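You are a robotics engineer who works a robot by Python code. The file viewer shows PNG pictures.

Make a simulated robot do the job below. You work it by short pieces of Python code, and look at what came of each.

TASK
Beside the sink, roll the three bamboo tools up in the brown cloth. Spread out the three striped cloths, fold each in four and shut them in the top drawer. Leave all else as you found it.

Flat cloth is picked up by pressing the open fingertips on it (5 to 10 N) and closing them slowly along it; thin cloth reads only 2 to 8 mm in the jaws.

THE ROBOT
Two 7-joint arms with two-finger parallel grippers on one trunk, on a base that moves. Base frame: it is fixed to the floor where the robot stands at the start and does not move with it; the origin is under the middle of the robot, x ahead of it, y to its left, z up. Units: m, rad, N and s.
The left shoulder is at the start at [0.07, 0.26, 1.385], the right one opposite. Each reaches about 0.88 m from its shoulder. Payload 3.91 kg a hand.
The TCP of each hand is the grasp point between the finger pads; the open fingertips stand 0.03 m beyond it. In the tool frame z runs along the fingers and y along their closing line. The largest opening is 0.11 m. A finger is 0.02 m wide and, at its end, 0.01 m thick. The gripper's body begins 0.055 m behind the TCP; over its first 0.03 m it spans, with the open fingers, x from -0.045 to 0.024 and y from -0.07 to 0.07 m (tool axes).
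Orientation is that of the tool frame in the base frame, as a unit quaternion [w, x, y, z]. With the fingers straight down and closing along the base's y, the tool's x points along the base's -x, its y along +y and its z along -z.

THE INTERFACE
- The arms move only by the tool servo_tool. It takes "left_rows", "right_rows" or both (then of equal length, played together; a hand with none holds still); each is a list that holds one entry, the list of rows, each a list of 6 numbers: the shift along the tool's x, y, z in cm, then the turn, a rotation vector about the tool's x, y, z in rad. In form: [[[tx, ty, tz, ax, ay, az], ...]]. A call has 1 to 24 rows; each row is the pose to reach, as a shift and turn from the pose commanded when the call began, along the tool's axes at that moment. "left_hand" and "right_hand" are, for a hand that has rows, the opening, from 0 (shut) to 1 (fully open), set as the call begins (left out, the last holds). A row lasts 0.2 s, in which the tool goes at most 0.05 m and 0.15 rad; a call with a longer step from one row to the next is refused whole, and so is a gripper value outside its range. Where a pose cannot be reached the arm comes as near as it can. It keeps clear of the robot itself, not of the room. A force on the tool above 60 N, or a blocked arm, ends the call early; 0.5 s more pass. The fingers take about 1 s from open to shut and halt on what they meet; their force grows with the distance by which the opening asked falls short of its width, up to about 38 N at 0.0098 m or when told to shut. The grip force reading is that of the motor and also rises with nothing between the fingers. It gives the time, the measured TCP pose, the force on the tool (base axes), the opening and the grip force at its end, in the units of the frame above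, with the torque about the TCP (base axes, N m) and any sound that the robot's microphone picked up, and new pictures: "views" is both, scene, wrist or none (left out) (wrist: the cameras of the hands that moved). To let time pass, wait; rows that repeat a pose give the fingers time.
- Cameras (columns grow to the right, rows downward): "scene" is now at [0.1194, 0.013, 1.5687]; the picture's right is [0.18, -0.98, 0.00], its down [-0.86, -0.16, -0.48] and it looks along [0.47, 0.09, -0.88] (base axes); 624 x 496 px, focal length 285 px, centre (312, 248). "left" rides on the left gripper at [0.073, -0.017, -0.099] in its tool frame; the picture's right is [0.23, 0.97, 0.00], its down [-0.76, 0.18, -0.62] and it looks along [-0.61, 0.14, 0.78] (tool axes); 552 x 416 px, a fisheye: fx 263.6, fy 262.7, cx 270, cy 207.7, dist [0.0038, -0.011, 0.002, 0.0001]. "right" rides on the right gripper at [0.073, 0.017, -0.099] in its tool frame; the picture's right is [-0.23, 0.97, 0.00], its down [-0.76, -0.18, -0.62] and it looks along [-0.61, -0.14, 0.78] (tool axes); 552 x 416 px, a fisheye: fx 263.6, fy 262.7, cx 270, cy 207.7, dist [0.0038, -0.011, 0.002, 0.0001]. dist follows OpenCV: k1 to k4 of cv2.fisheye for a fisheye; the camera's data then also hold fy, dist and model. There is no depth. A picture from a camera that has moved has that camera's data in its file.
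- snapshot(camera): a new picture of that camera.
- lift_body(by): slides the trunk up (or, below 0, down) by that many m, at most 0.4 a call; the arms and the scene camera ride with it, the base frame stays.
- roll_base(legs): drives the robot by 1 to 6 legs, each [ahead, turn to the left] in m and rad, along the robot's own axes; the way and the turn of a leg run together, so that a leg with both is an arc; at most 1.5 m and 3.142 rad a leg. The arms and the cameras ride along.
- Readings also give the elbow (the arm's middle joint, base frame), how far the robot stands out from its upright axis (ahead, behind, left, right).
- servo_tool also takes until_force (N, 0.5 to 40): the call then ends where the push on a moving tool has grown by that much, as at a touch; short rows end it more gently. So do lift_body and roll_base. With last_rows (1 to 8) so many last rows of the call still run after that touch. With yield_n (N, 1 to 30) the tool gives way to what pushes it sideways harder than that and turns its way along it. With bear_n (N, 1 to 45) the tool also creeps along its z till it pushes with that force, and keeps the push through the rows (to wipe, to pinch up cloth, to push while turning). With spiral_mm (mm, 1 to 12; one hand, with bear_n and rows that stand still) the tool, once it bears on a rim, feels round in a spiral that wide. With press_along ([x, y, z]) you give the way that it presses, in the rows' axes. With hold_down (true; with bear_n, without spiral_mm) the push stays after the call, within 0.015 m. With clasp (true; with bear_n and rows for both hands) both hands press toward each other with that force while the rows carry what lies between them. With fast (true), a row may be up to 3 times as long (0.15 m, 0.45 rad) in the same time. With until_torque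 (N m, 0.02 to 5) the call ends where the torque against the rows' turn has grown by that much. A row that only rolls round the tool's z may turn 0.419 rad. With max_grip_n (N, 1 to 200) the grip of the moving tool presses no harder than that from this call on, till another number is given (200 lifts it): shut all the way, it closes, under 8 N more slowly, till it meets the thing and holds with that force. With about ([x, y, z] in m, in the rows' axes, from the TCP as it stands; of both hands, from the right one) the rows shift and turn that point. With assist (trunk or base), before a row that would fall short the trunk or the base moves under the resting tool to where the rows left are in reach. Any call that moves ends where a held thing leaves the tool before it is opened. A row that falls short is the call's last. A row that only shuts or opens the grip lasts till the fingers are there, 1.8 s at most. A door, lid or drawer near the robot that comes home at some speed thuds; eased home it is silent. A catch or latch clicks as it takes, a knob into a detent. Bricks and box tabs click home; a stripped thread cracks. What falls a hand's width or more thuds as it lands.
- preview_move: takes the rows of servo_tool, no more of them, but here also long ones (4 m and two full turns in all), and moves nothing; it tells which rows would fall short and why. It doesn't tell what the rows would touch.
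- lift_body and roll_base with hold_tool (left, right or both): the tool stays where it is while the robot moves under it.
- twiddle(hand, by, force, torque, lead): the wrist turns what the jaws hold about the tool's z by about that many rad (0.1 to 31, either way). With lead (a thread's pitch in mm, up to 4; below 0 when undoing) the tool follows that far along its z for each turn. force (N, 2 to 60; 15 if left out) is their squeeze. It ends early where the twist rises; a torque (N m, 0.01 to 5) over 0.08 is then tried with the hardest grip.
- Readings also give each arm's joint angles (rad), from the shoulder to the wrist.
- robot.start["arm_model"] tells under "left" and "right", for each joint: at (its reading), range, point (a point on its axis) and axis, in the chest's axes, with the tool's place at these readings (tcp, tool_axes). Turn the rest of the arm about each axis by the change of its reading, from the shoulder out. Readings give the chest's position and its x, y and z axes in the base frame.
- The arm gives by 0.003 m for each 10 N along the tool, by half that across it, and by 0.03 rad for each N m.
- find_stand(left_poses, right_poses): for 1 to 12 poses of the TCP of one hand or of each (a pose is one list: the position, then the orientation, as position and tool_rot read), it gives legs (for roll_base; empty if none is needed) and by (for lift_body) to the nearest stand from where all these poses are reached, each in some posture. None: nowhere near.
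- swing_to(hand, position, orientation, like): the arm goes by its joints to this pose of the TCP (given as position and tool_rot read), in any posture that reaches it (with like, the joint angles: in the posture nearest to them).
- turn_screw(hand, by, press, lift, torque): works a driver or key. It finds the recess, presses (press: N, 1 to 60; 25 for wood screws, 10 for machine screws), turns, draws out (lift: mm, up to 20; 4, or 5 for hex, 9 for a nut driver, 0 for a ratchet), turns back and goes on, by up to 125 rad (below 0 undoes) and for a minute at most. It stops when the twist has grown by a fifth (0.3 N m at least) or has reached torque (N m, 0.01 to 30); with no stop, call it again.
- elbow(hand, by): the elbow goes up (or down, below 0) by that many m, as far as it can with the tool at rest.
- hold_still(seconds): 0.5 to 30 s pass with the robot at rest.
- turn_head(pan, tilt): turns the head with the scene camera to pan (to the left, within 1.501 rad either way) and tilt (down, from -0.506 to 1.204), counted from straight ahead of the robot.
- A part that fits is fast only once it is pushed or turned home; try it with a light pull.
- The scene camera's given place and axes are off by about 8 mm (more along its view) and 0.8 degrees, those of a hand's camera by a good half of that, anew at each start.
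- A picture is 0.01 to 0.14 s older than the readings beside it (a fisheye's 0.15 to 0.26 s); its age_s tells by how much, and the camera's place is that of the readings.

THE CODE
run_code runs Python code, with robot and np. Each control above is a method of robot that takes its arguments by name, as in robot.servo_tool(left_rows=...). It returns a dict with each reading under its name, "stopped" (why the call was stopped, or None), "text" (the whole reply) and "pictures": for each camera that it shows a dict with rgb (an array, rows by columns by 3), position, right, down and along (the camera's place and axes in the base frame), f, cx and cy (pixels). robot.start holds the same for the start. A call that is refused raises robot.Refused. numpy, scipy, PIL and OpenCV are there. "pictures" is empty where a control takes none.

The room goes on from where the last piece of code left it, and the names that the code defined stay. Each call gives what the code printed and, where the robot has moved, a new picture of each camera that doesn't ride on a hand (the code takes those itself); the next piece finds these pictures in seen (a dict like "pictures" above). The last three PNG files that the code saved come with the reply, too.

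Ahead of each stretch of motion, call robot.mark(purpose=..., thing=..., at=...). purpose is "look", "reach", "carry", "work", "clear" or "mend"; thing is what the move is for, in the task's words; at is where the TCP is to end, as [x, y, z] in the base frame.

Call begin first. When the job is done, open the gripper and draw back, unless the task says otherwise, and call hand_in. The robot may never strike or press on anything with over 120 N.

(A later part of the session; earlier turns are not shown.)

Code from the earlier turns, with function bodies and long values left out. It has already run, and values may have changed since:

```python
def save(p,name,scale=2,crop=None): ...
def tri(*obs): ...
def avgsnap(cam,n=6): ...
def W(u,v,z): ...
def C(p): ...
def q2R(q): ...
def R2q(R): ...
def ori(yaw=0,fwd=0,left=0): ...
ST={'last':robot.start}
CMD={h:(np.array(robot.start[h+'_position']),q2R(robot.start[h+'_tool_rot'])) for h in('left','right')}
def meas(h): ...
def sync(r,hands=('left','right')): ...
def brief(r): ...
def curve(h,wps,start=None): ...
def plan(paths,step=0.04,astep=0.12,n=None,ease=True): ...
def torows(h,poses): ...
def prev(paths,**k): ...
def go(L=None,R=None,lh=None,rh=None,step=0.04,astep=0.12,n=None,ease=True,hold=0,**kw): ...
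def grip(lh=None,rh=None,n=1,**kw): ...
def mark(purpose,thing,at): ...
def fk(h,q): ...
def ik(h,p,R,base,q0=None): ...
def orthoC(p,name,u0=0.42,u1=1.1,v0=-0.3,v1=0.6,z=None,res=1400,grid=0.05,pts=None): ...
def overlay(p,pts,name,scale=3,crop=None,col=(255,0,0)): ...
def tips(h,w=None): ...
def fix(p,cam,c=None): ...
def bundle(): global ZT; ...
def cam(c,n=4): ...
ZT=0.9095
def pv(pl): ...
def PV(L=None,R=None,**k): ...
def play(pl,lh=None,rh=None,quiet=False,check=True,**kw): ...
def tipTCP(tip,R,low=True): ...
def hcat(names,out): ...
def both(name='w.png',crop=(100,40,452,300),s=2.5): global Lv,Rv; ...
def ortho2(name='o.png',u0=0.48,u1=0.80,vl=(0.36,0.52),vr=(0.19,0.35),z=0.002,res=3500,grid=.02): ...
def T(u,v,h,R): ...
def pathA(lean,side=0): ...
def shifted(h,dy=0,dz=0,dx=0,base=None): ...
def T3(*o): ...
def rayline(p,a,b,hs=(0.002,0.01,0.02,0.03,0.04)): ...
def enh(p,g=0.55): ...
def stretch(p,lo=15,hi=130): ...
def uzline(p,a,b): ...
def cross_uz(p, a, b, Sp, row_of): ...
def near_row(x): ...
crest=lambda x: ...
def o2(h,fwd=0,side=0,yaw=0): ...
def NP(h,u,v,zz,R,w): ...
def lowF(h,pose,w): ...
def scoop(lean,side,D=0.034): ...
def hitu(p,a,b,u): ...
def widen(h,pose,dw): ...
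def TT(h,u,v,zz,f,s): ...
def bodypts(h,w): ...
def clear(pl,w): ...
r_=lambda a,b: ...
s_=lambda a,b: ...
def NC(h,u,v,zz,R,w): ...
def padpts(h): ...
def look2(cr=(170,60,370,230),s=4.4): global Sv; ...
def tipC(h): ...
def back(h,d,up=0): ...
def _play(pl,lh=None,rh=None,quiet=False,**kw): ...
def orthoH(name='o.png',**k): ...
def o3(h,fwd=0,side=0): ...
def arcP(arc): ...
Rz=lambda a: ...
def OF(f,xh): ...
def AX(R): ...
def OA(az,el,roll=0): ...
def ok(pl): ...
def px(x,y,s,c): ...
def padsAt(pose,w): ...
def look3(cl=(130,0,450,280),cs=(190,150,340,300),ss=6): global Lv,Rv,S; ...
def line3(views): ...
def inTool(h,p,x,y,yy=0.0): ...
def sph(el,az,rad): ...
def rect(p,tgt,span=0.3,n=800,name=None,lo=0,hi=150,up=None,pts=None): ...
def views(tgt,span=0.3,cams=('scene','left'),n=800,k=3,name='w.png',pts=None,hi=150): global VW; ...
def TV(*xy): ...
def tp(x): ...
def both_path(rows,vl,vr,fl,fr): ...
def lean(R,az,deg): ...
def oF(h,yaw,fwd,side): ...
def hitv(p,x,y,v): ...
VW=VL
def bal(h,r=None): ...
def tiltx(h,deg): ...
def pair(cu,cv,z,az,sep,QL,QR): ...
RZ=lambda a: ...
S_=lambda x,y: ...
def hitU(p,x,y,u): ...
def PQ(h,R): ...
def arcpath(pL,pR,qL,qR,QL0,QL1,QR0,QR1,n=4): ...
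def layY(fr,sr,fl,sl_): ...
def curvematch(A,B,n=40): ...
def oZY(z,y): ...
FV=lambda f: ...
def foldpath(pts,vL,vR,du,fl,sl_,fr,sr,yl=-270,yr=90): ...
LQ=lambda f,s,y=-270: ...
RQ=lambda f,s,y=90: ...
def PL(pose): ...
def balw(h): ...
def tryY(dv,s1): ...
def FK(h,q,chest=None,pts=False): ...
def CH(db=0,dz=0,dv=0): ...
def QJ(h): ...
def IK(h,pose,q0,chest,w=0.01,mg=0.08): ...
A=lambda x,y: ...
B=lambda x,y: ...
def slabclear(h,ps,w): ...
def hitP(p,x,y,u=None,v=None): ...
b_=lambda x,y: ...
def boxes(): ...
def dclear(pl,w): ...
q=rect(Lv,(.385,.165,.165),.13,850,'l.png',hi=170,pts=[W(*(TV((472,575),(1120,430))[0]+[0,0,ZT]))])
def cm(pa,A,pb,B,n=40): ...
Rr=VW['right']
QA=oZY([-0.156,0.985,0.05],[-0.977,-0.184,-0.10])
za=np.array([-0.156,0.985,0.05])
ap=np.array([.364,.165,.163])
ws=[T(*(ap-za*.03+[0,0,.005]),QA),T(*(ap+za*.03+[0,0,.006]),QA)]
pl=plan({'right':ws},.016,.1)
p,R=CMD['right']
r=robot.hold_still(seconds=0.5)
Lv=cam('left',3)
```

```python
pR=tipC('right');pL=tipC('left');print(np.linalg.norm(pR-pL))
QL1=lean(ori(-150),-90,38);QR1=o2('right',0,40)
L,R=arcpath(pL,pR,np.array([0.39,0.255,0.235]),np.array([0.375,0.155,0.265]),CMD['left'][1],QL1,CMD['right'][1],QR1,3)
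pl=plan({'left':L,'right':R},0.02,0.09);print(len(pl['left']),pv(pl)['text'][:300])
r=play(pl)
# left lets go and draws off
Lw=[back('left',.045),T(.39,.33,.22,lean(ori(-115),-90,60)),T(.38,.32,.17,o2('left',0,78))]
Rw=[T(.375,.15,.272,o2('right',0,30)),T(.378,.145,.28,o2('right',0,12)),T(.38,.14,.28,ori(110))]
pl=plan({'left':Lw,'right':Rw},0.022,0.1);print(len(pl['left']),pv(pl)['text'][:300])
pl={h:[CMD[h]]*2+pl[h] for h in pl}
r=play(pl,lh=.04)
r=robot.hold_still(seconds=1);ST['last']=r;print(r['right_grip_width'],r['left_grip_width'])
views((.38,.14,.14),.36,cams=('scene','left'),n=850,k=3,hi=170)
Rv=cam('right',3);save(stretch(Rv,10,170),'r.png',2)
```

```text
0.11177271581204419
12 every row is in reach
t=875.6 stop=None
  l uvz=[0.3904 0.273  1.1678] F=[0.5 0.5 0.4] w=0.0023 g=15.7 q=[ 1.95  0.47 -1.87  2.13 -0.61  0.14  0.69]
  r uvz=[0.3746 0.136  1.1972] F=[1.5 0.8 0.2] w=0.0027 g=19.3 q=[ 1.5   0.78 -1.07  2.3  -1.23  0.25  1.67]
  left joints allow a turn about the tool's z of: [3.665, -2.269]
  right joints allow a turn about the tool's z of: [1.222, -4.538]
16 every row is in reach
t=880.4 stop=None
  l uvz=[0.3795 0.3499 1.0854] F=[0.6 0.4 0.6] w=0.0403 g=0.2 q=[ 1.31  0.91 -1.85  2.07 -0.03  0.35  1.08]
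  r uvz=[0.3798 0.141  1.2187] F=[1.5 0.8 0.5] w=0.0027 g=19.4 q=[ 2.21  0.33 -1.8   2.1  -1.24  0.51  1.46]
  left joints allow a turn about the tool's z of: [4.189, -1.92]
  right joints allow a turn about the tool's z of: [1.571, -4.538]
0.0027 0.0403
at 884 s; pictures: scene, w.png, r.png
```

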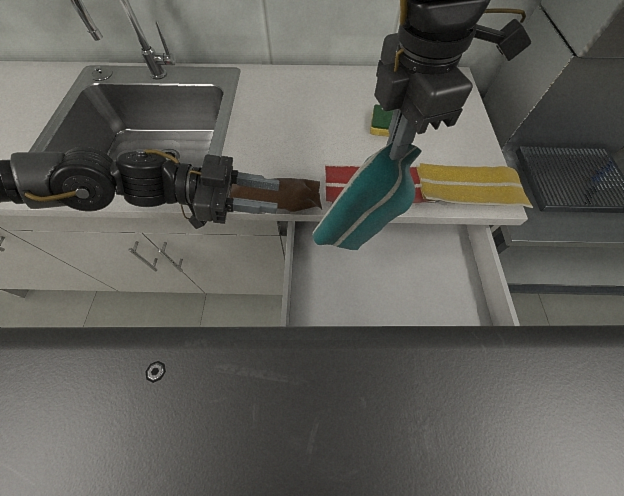

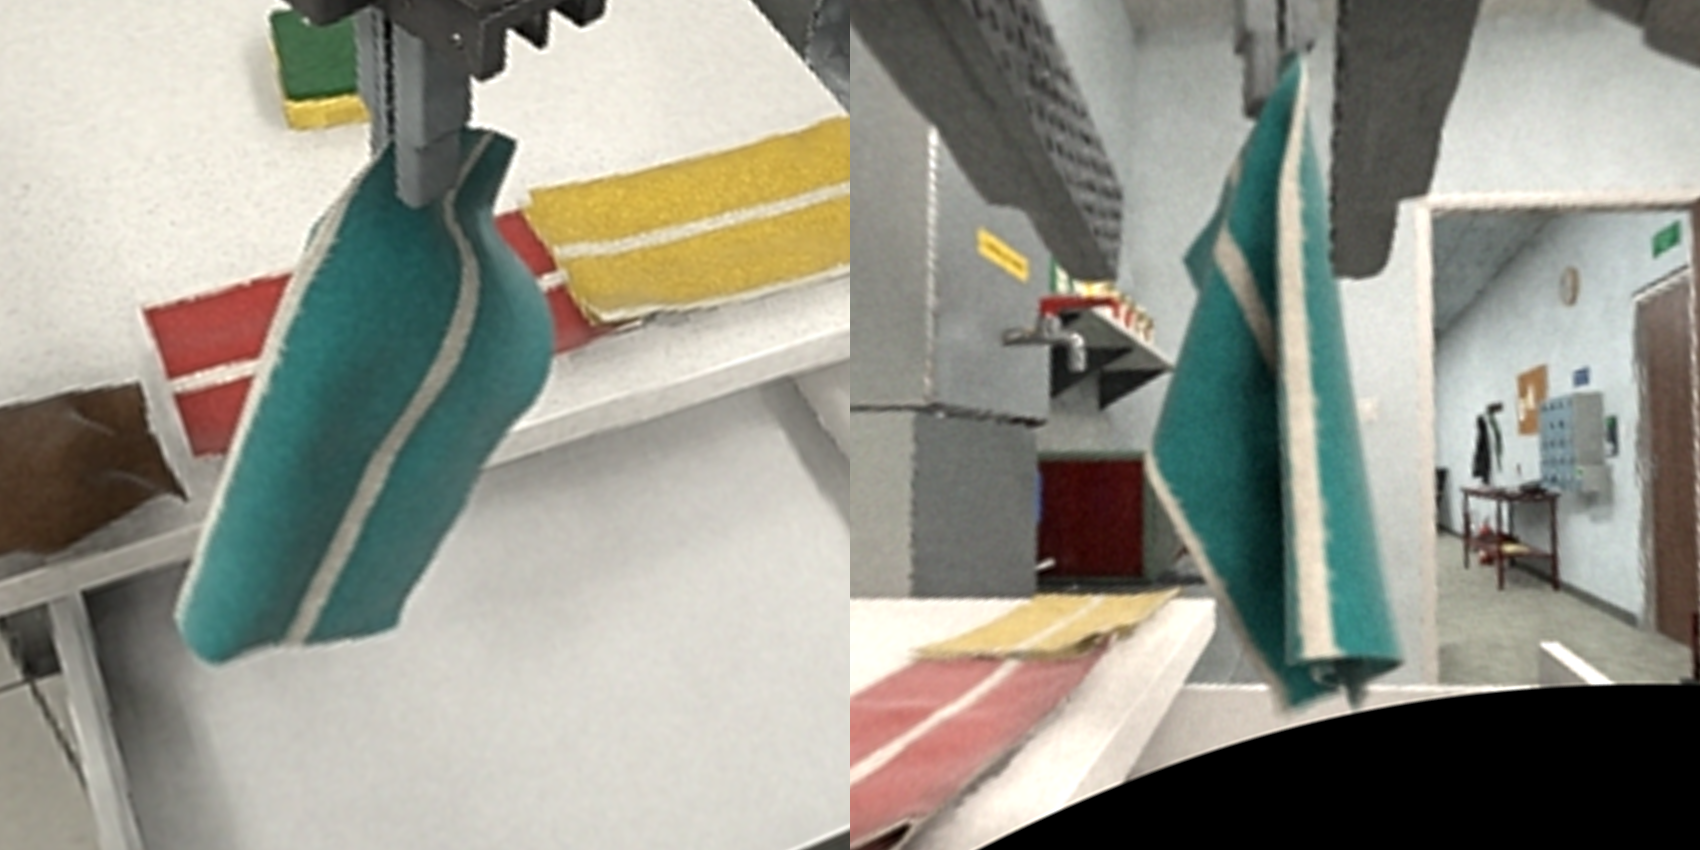

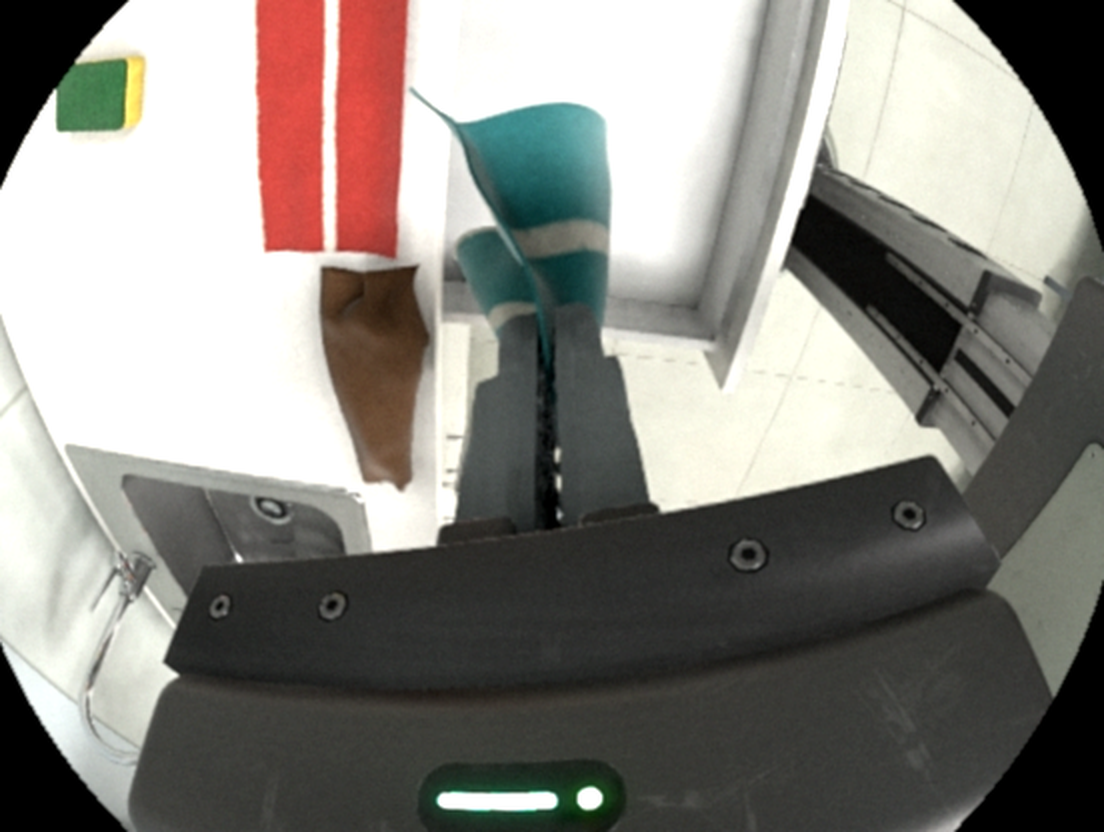

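```python
Rw=[T(.38,.14,.28,lean(ori(150),-30,10)),T(.38,.135,.28,lean(ori(190),10,20)),T(.38,.13,.28,lean(ori(230),50,30))]
pl=plan({'right':Rw},0.022,0.11);print(len(pl['right']),pv(pl)['text'][:300])
r=play(pl)
r=robot.hold_still(seconds=2);ST['last']=r;print(r['right_grip_width'])
views((.39,.17,.18),.3,cams=('scene','left'),n=850,k=3,hi=170)
Rv=cam('right',3);save(stretch(Rv,10,170),'r.png',2)
```

```text
21 every row is in reach
t=888.4 stop=None
  l uvz=[0.38   0.3496 1.0853] F=[0.4 0.3 0.6] w=0.0403 g=0.0 q=[ 1.31  0.91 -1.85  2.07 -0.02  0.35  1.08]
  r uvz=[0.3705 0.1196 1.2149] F=[1.3 0.7 0.4] w=0.0027 g=19.3 q=[ 2.19  0.67 -1.76  2.5  -1.02 -0.01 -0.51]
  right joints allow a turn about the tool's z of: [3.491, -2.443]
0.0027
at 891 s; pictures: scene, w.png, r.png
```

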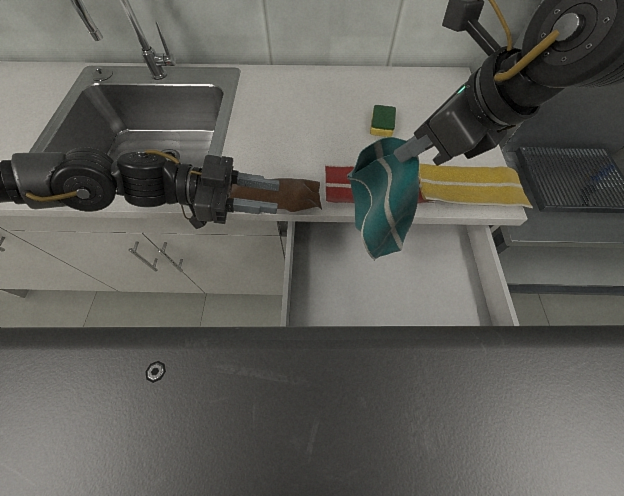

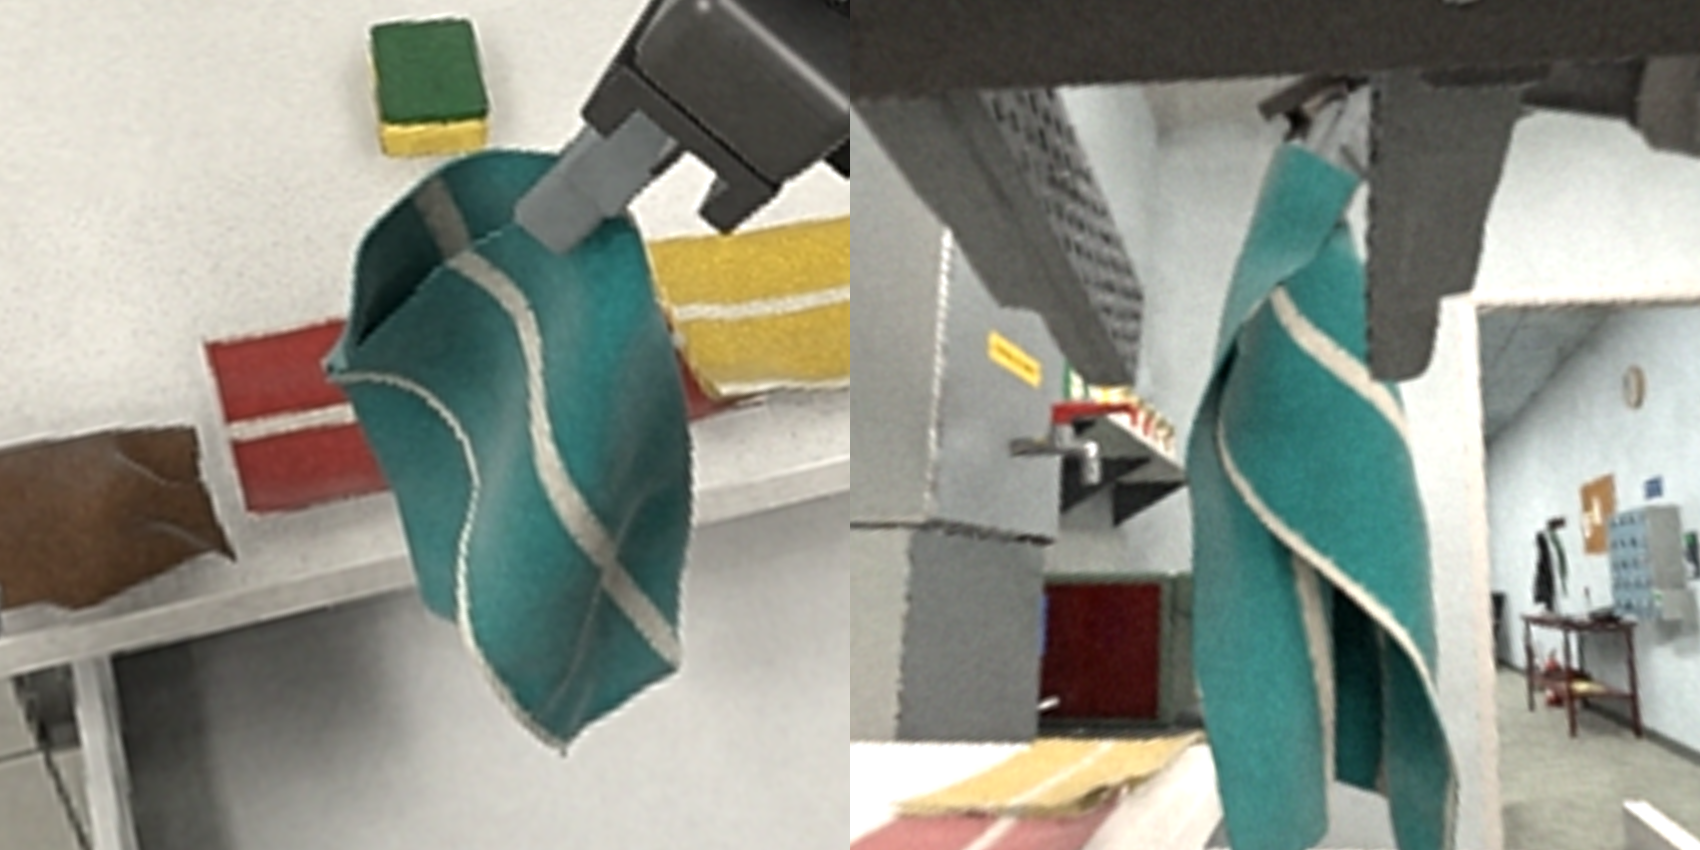

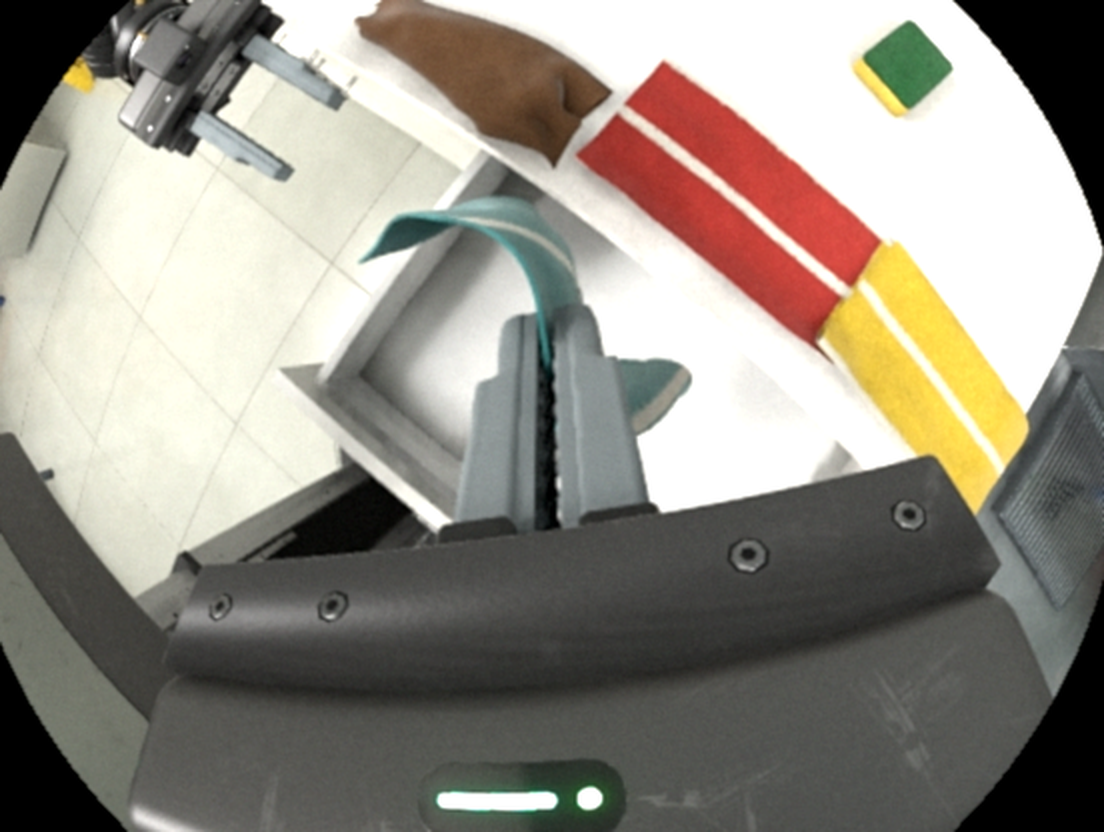

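```python
print(TV((328,375),(1220,425)))
x=TV((328,375),(1220,425))[0]
views(x+[0,-.015,.01],.13,cams=('scene','left'),n=850,k=4,hi=150)
q=rect(cam('right',4),x+[0,-.015,.01],.13,850,'r.png',hi=170,pts=[W(*(x+[0,0,ZT]))])
```

```text
(array([0.4114, 0.1971, 0.1805]), [0.0077, 0.0077])
at 891 s; pictures: w.png, r.png
```

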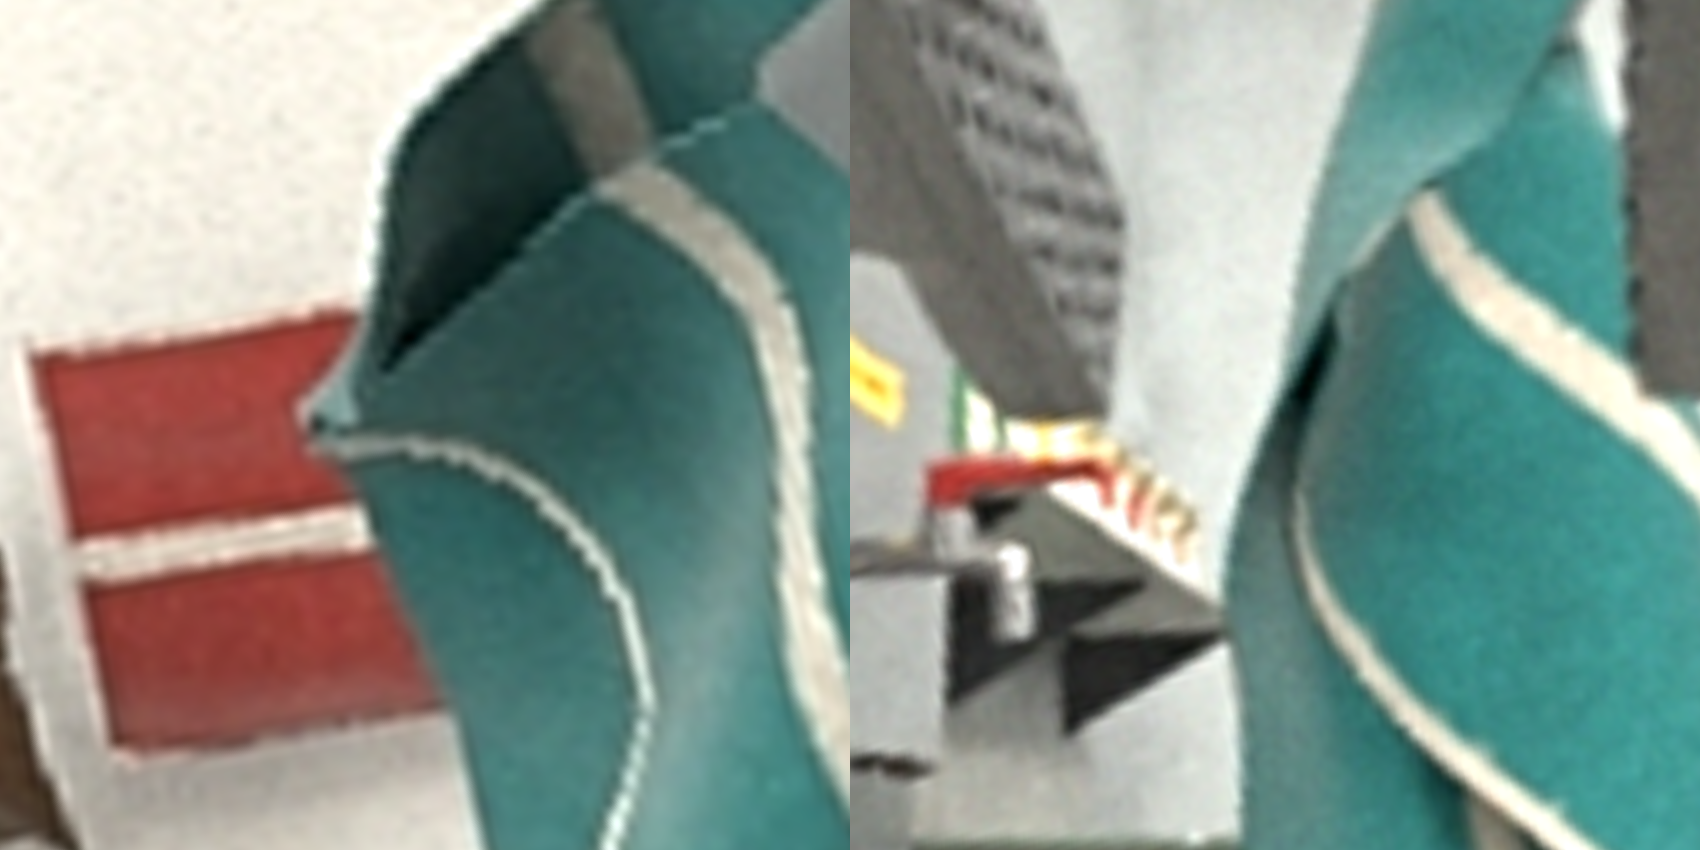

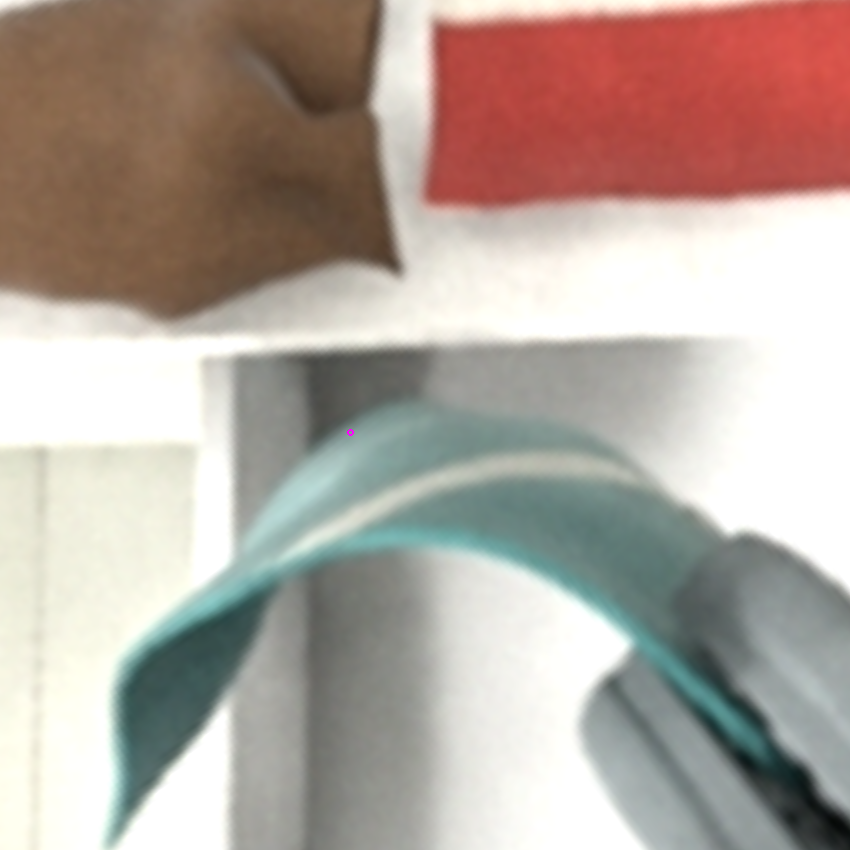

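```python
Sq=VW['scene'];Lq=VW['left']
for s in [(300,410),(355,420),(370,300),(390,150)]: print('outer',s,T3((Sq,)+s,(q,112,845)),T3((Sq,)+s,(q,120,675)))
cm(Sq,[(315,445),(420,440),(560,510),(650,690)],Lq,[(480,320),(448,460),(452,540),(490,640),(600,750),(720,840)])
cm(Sq,[(625,180),(480,280),(390,365)],Lq,[(570,195),(480,320),(448,460),(452,540)])
views((.385,.18,.23),.2,cams=('scene','left'),n=850,k=4,hi=150)
```

```text
outer (300, 410) (array([0.3594, 0.2061, 0.2536]), [0.0036, 0.0036]) (array([0.3757, 0.2077, 0.2394]), [0.0011, 0.0011])
outer (355, 420) (array([0.3581, 0.2023, 0.2545]), [0.0001, 0.0001]) (array([0.374 , 0.2037, 0.2409]), [0.0046, 0.0046])
outer (370, 300) (array([0.362 , 0.1971, 0.2701]), [0.0025, 0.0025]) (array([0.3767, 0.1982, 0.2581]), [0.0017, 0.0017])
outer (390, 150) (array([0.3666, 0.1909, 0.2889]), [0.0054, 0.0054]) (array([0.3798, 0.1917, 0.2788]), [0.0018, 0.0018])
(315, 445) [480. 320.] (array([0.4005, 0.2008, 0.2017]), [0.0004, 0.0004])
(420, 440) [462. 400.] (array([0.4055, 0.1841, 0.1939]), [0.0001, 0.0001])
(560, 510) [465. 575.] (array([0.408 , 0.1612, 0.17  ]), [0.0005, 0.0005])
(650, 690) [591. 741.] (array([0.3893, 0.15  , 0.1442]), [0.0004, 0.0004])
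(625, 180) [570. 195.] (array([0.3966, 0.1534, 0.2416]), [0.0073, 0.0073])
(480, 280) [570. 195.] (array([0.3932, 0.1757, 0.2323]), [0.0054, 0.0054])
(390, 365) [570. 195.] (array([0.3899, 0.1905, 0.2251]), [0.0027, 0.0027])
at 891 s; pictures: w.png
```

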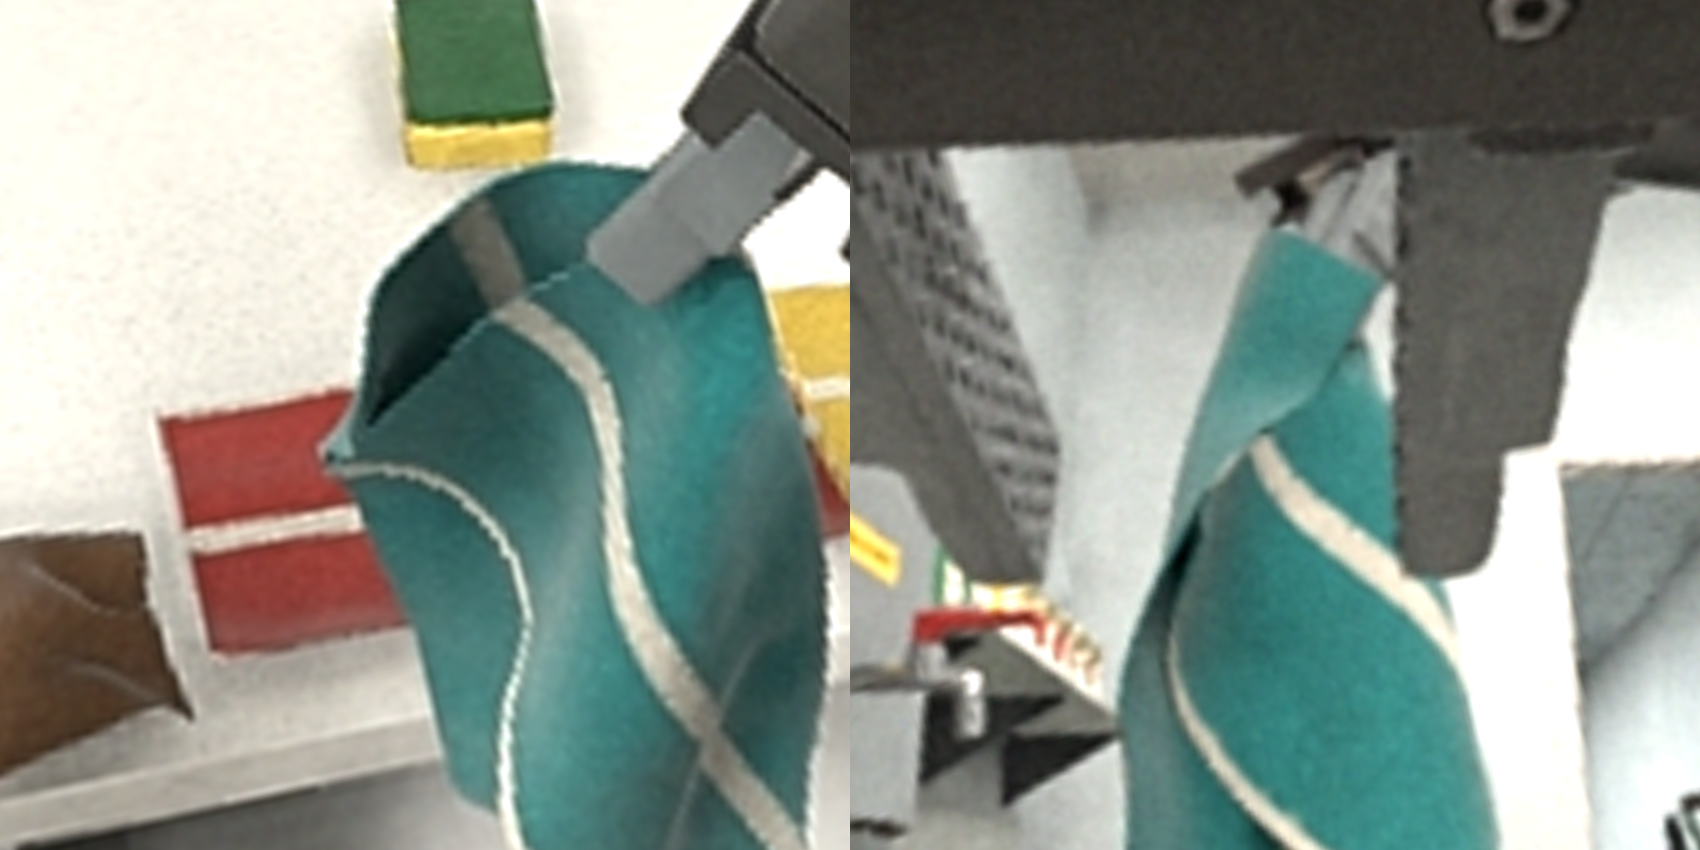

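```python
Rw=[T(.38,.125,.30,lean(ori(185),30,18)),T(.38,.12,.32,lean(ori(140),60,10)),T(.38,.115,.335,lean(ori(97),97,8))]
Lw=[T(.38,.315,.16,o2('left',0,80)),T(.38,.31,.14,o2('left',0,82)),T(.38,.30,.12,o2('left',0,85))]
pl=plan({'right':Rw,'left':Lw},0.022,0.125);print(len(pl['right']),dclear(pl,.04)['left'],pv(pl)['text'][:300])
r=play(pl)
r=robot.hold_still(seconds=2);ST['last']=r;print(r['right_grip_width'])
views((.38,.17,.13),.26,cams=('scene','left'),n=850,k=3,hi=170)
Rv=cam('right',3);save(stretch(Rv,10,170),'r.png',2)
```

```text
21 {'front': (0.228, 0.194), 'L': (0.173, 0.132), 'R': (0.524, 0.604), 'floor': (0.258, 0.209), 'slab': (0.119, 0.079), 'handle': (0.32, 0.34)} every row is in reach
t=895.4 stop=None
  l uvz=[0.3805 0.33   1.032 ] F=[0.7 0.4 0.3] w=0.0403 g=0.0 q=[ 1.14  0.81 -1.87  1.92  0.13  0.45  0.98]
  r uvz=[0.3809 0.1115 1.2743] F=[1.1 0.8 0.5] w=0.0027 g=19.7 q=[ 2.33  0.5  -1.81  2.09 -1.18  0.65  1.59]
  left joints allow a turn about the tool's z of: [4.014, -2.094]
  right joints allow a turn about the tool's z of: [1.396, -4.538]
0.0027
at 897 s; pictures: scene, w.png, r.png
```

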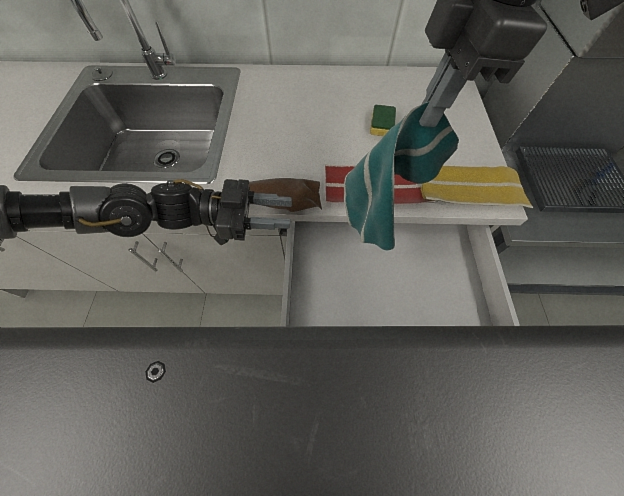

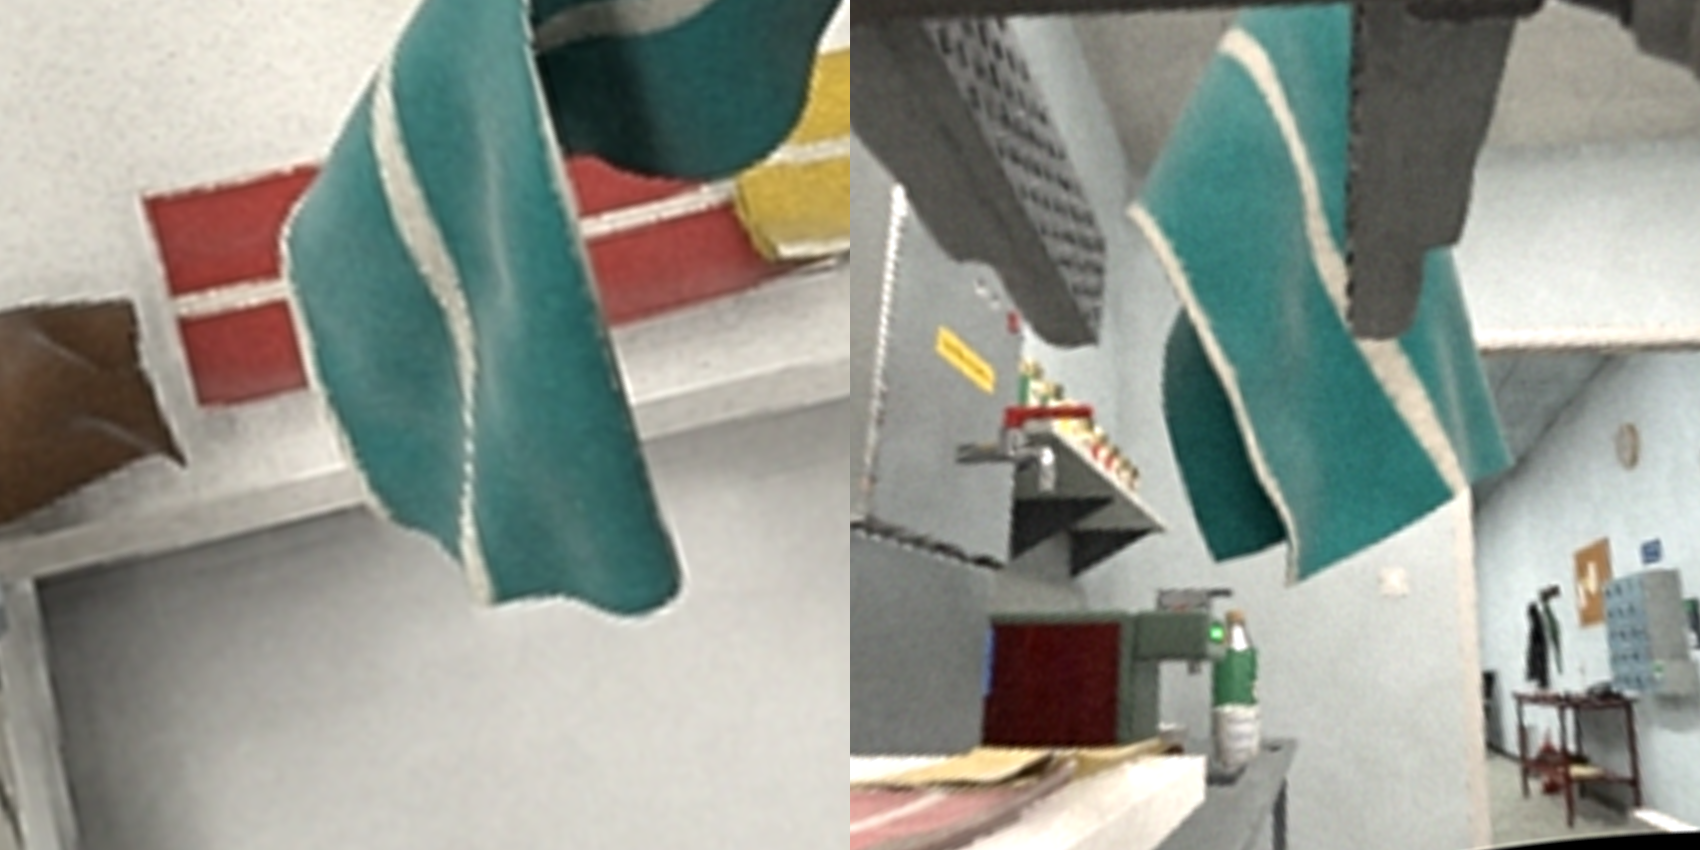

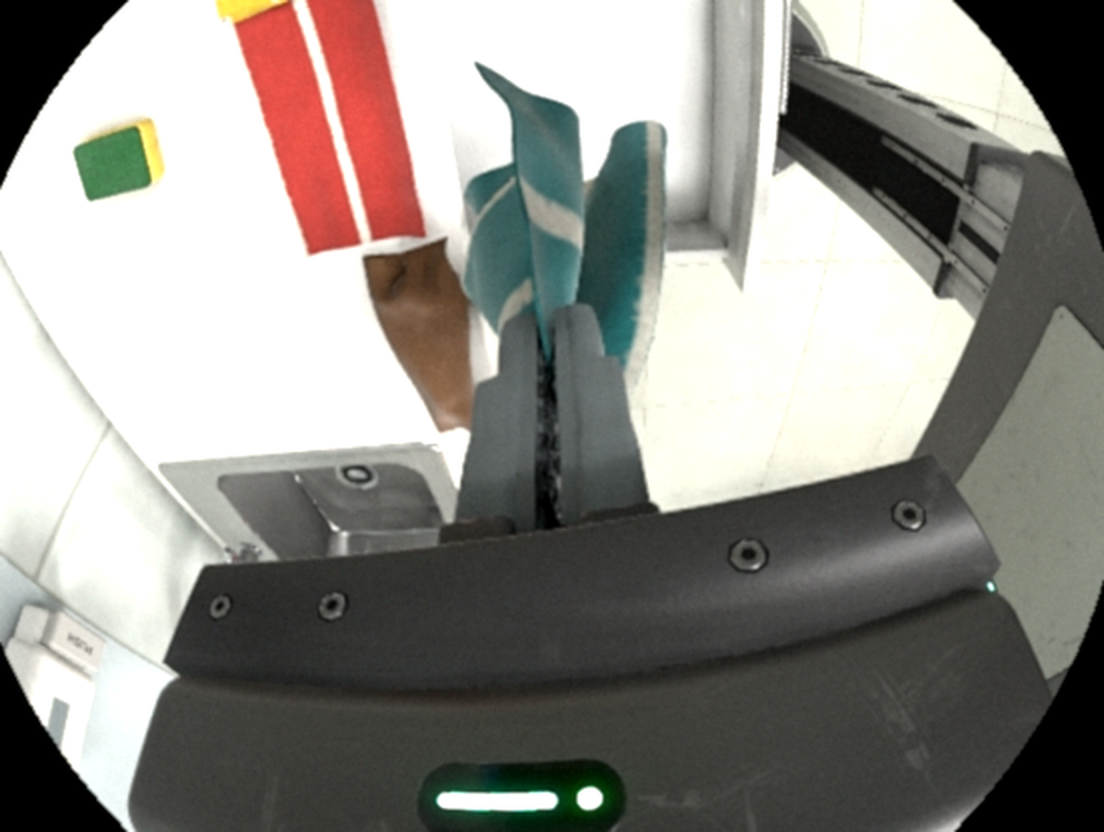

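```python
print(TV((682,585),(1508,465)))
Q=RZ(-74)*CMD['right'][1]
pl=plan({'right':[T(.385,.11,.335,Q)]},0.022,0.1);print(len(pl['right']),pv(pl)['text'][:300])
r=play(pl)
r=robot.hold_still(seconds=2.5);ST['last']=r;print(r['right_grip_width'])
views((.37,.16,.13),.2,cams=('scene','left'),n=850,k=3,hi=170)
Rv=cam('right',3);save(stretch(Rv,10,170),'r.png',2)
```

```text
(array([0.3025, 0.114 , 0.13  ]), [0.0033, 0.0033])
14 every row is in reach
t=900.6 stop=None
  l uvz=[0.3804 0.3299 1.0321] F=[0.4 0.4 0.4] w=0.0403 g=0.1 q=[ 1.14  0.81 -1.87  1.92  0.13  0.45  0.98]
  r uvz=[0.3812 0.1093 1.2735] F=[1.4 0.8 0.5] w=0.0027 g=19.1 q=[ 2.35  0.46 -1.77  2.18 -1.25  0.52  2.96]
  right joints allow a turn about the tool's z of: [0.0, -5.934]
0.0027
at 904 s; pictures: scene, w.png, r.png
```

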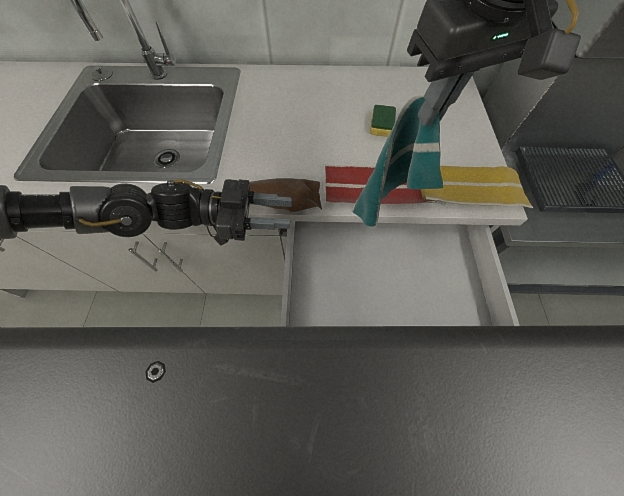

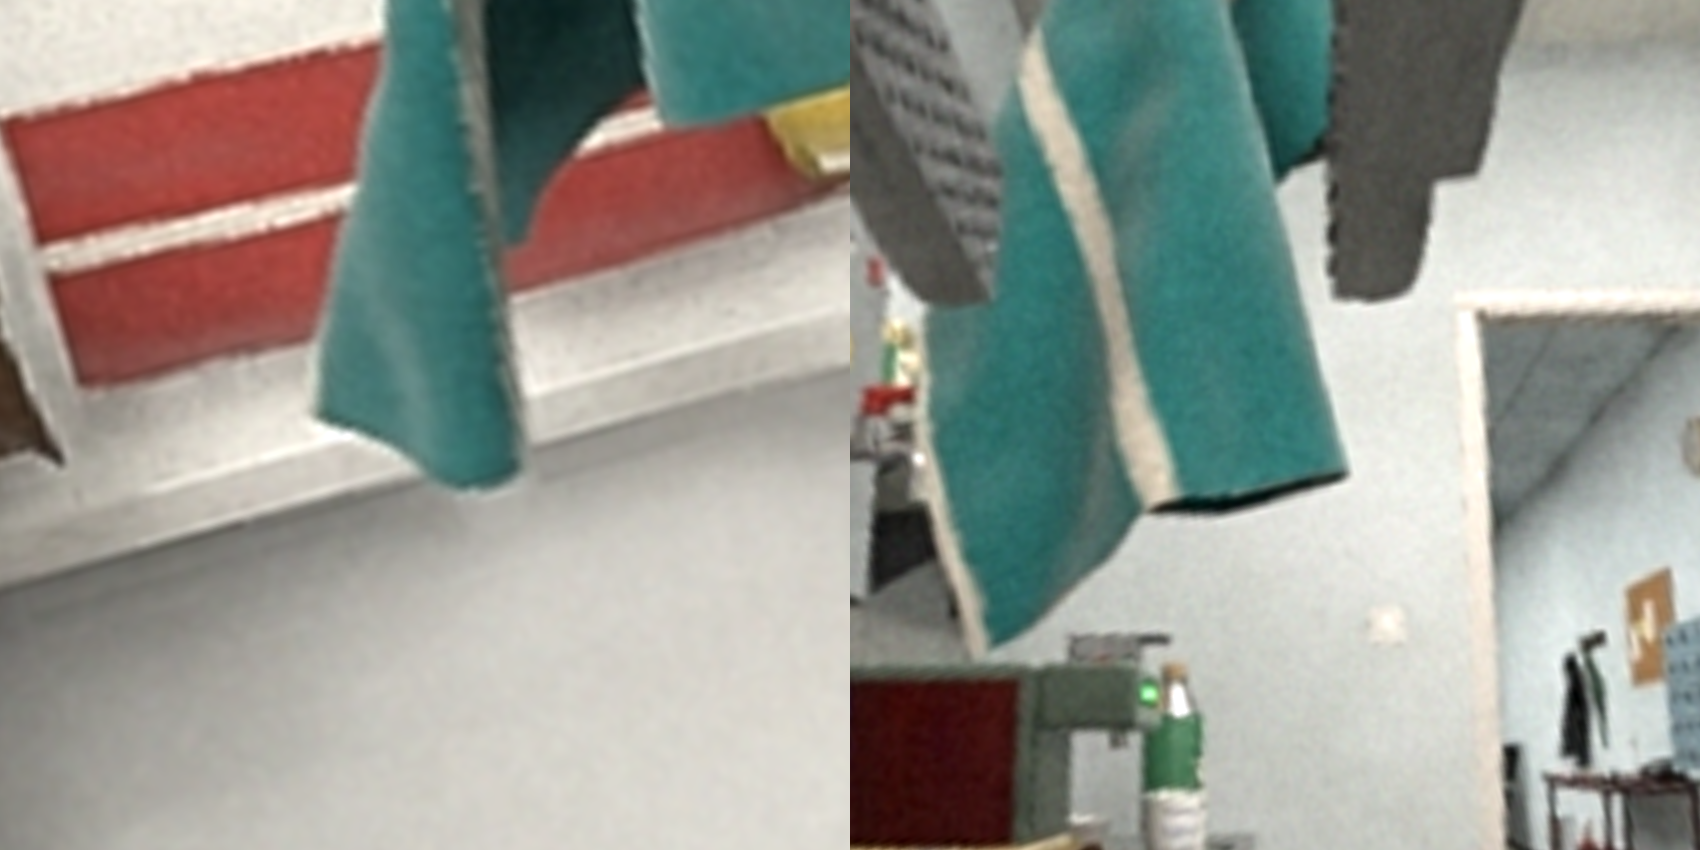

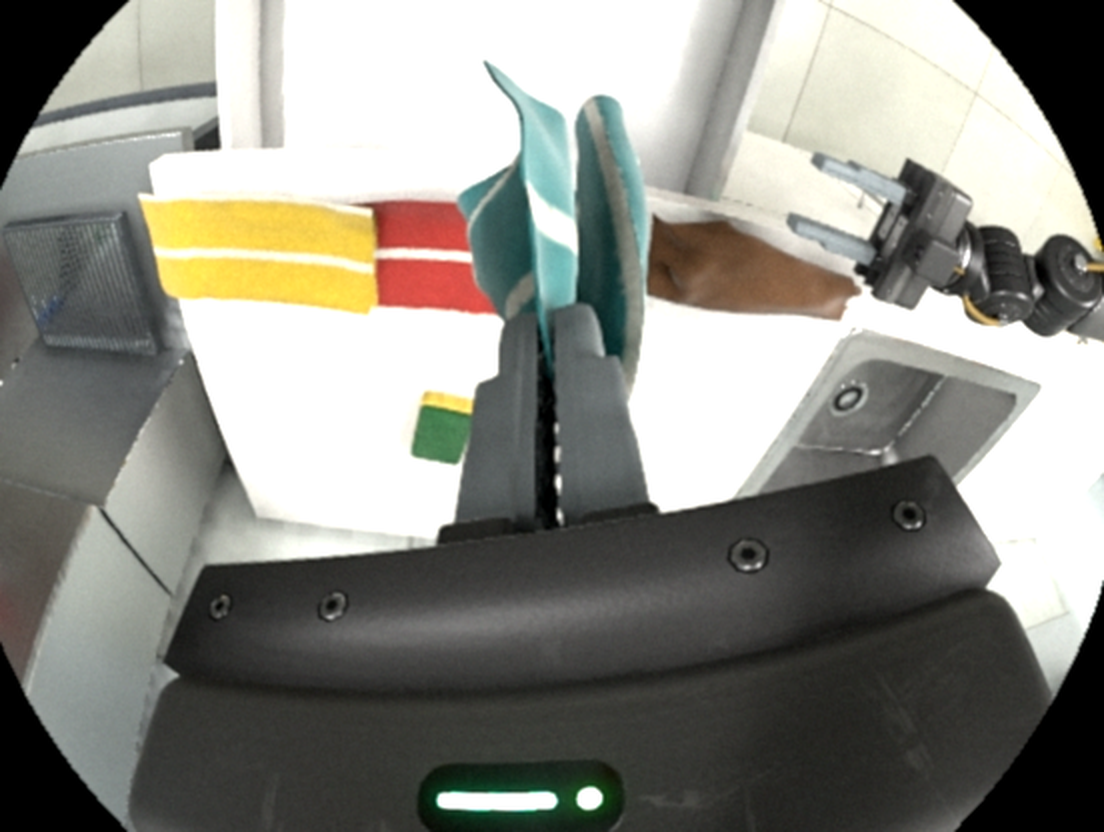

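```python
print('quarter',TV((315,412),(1160,505)))
curvematch([(380,440),(430,475),(475,492),(520,475)],[(1160,505),(1250,490),(1345,472)])
curvematch([(520,475),(505,330),(480,150)],[(1345,472),(1300,280),(1270,160),(1230,10)])
q=rect(cam('right',4),(.37,.16,.13),.2,850,'r.png',hi=230,pts=[W(*(TV((315,412),(1160,505))[0]+[0,0,ZT]))])
```

```text
quarter (array([0.3953, 0.1802, 0.1079]), [0.0011, 0.0011])
(380, 440) [1227.  494.] (array([0.3809, 0.1681, 0.1121]), [0.0001, 0.0001])
(430, 475) [1298.  481.] (array([0.3647, 0.1604, 0.1165]), [0.0, 0.0])
(475, 492) [1340.  473.] (array([0.3546, 0.1524, 0.1201]), [0.0001, 0.0001])
(520, 475) [1336.  474.] (array([0.3552, 0.1412, 0.122 ]), [0.0002, 0.0002])
(520, 475) [1342.  460.] (array([0.3534, 0.142 , 0.1252]), [0.0004, 0.0004])
(505, 330) [1303.  294.] (array([0.3632, 0.1435, 0.1688]), [0.0001, 0.0001])
(480, 150) [1258.  116.] (array([0.3747, 0.1466, 0.2172]), [0.0, 0.0])
at 904 s; pictures: r.png
```

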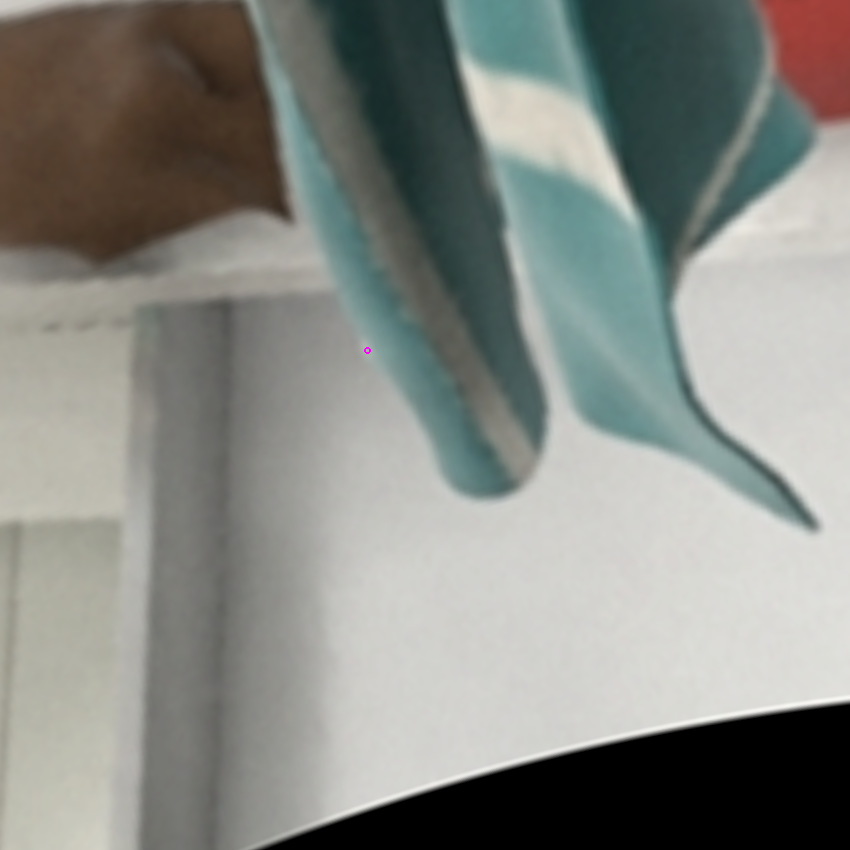

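```python
S=cam('scene');save(S,'s.png',2)
both(crop=(0,0,552,416),s=1.6)
for h in ['left','right']: print(h,tipC(h).round(3),AX(CMD[h][1]).tolist())
```

```text
left [0.38 0.3  0.12] [[-0.0, 0.09, -1.0], [1.0, -0.0, -0.0], [-0.0, -1.0, -0.09]]
right [0.385 0.11  0.335] [[-0.91, -0.39, -0.14], [-0.39, 0.92, 0.0], [0.13, 0.05, -0.99]]
at 904 s; pictures: s.png, w.png
```

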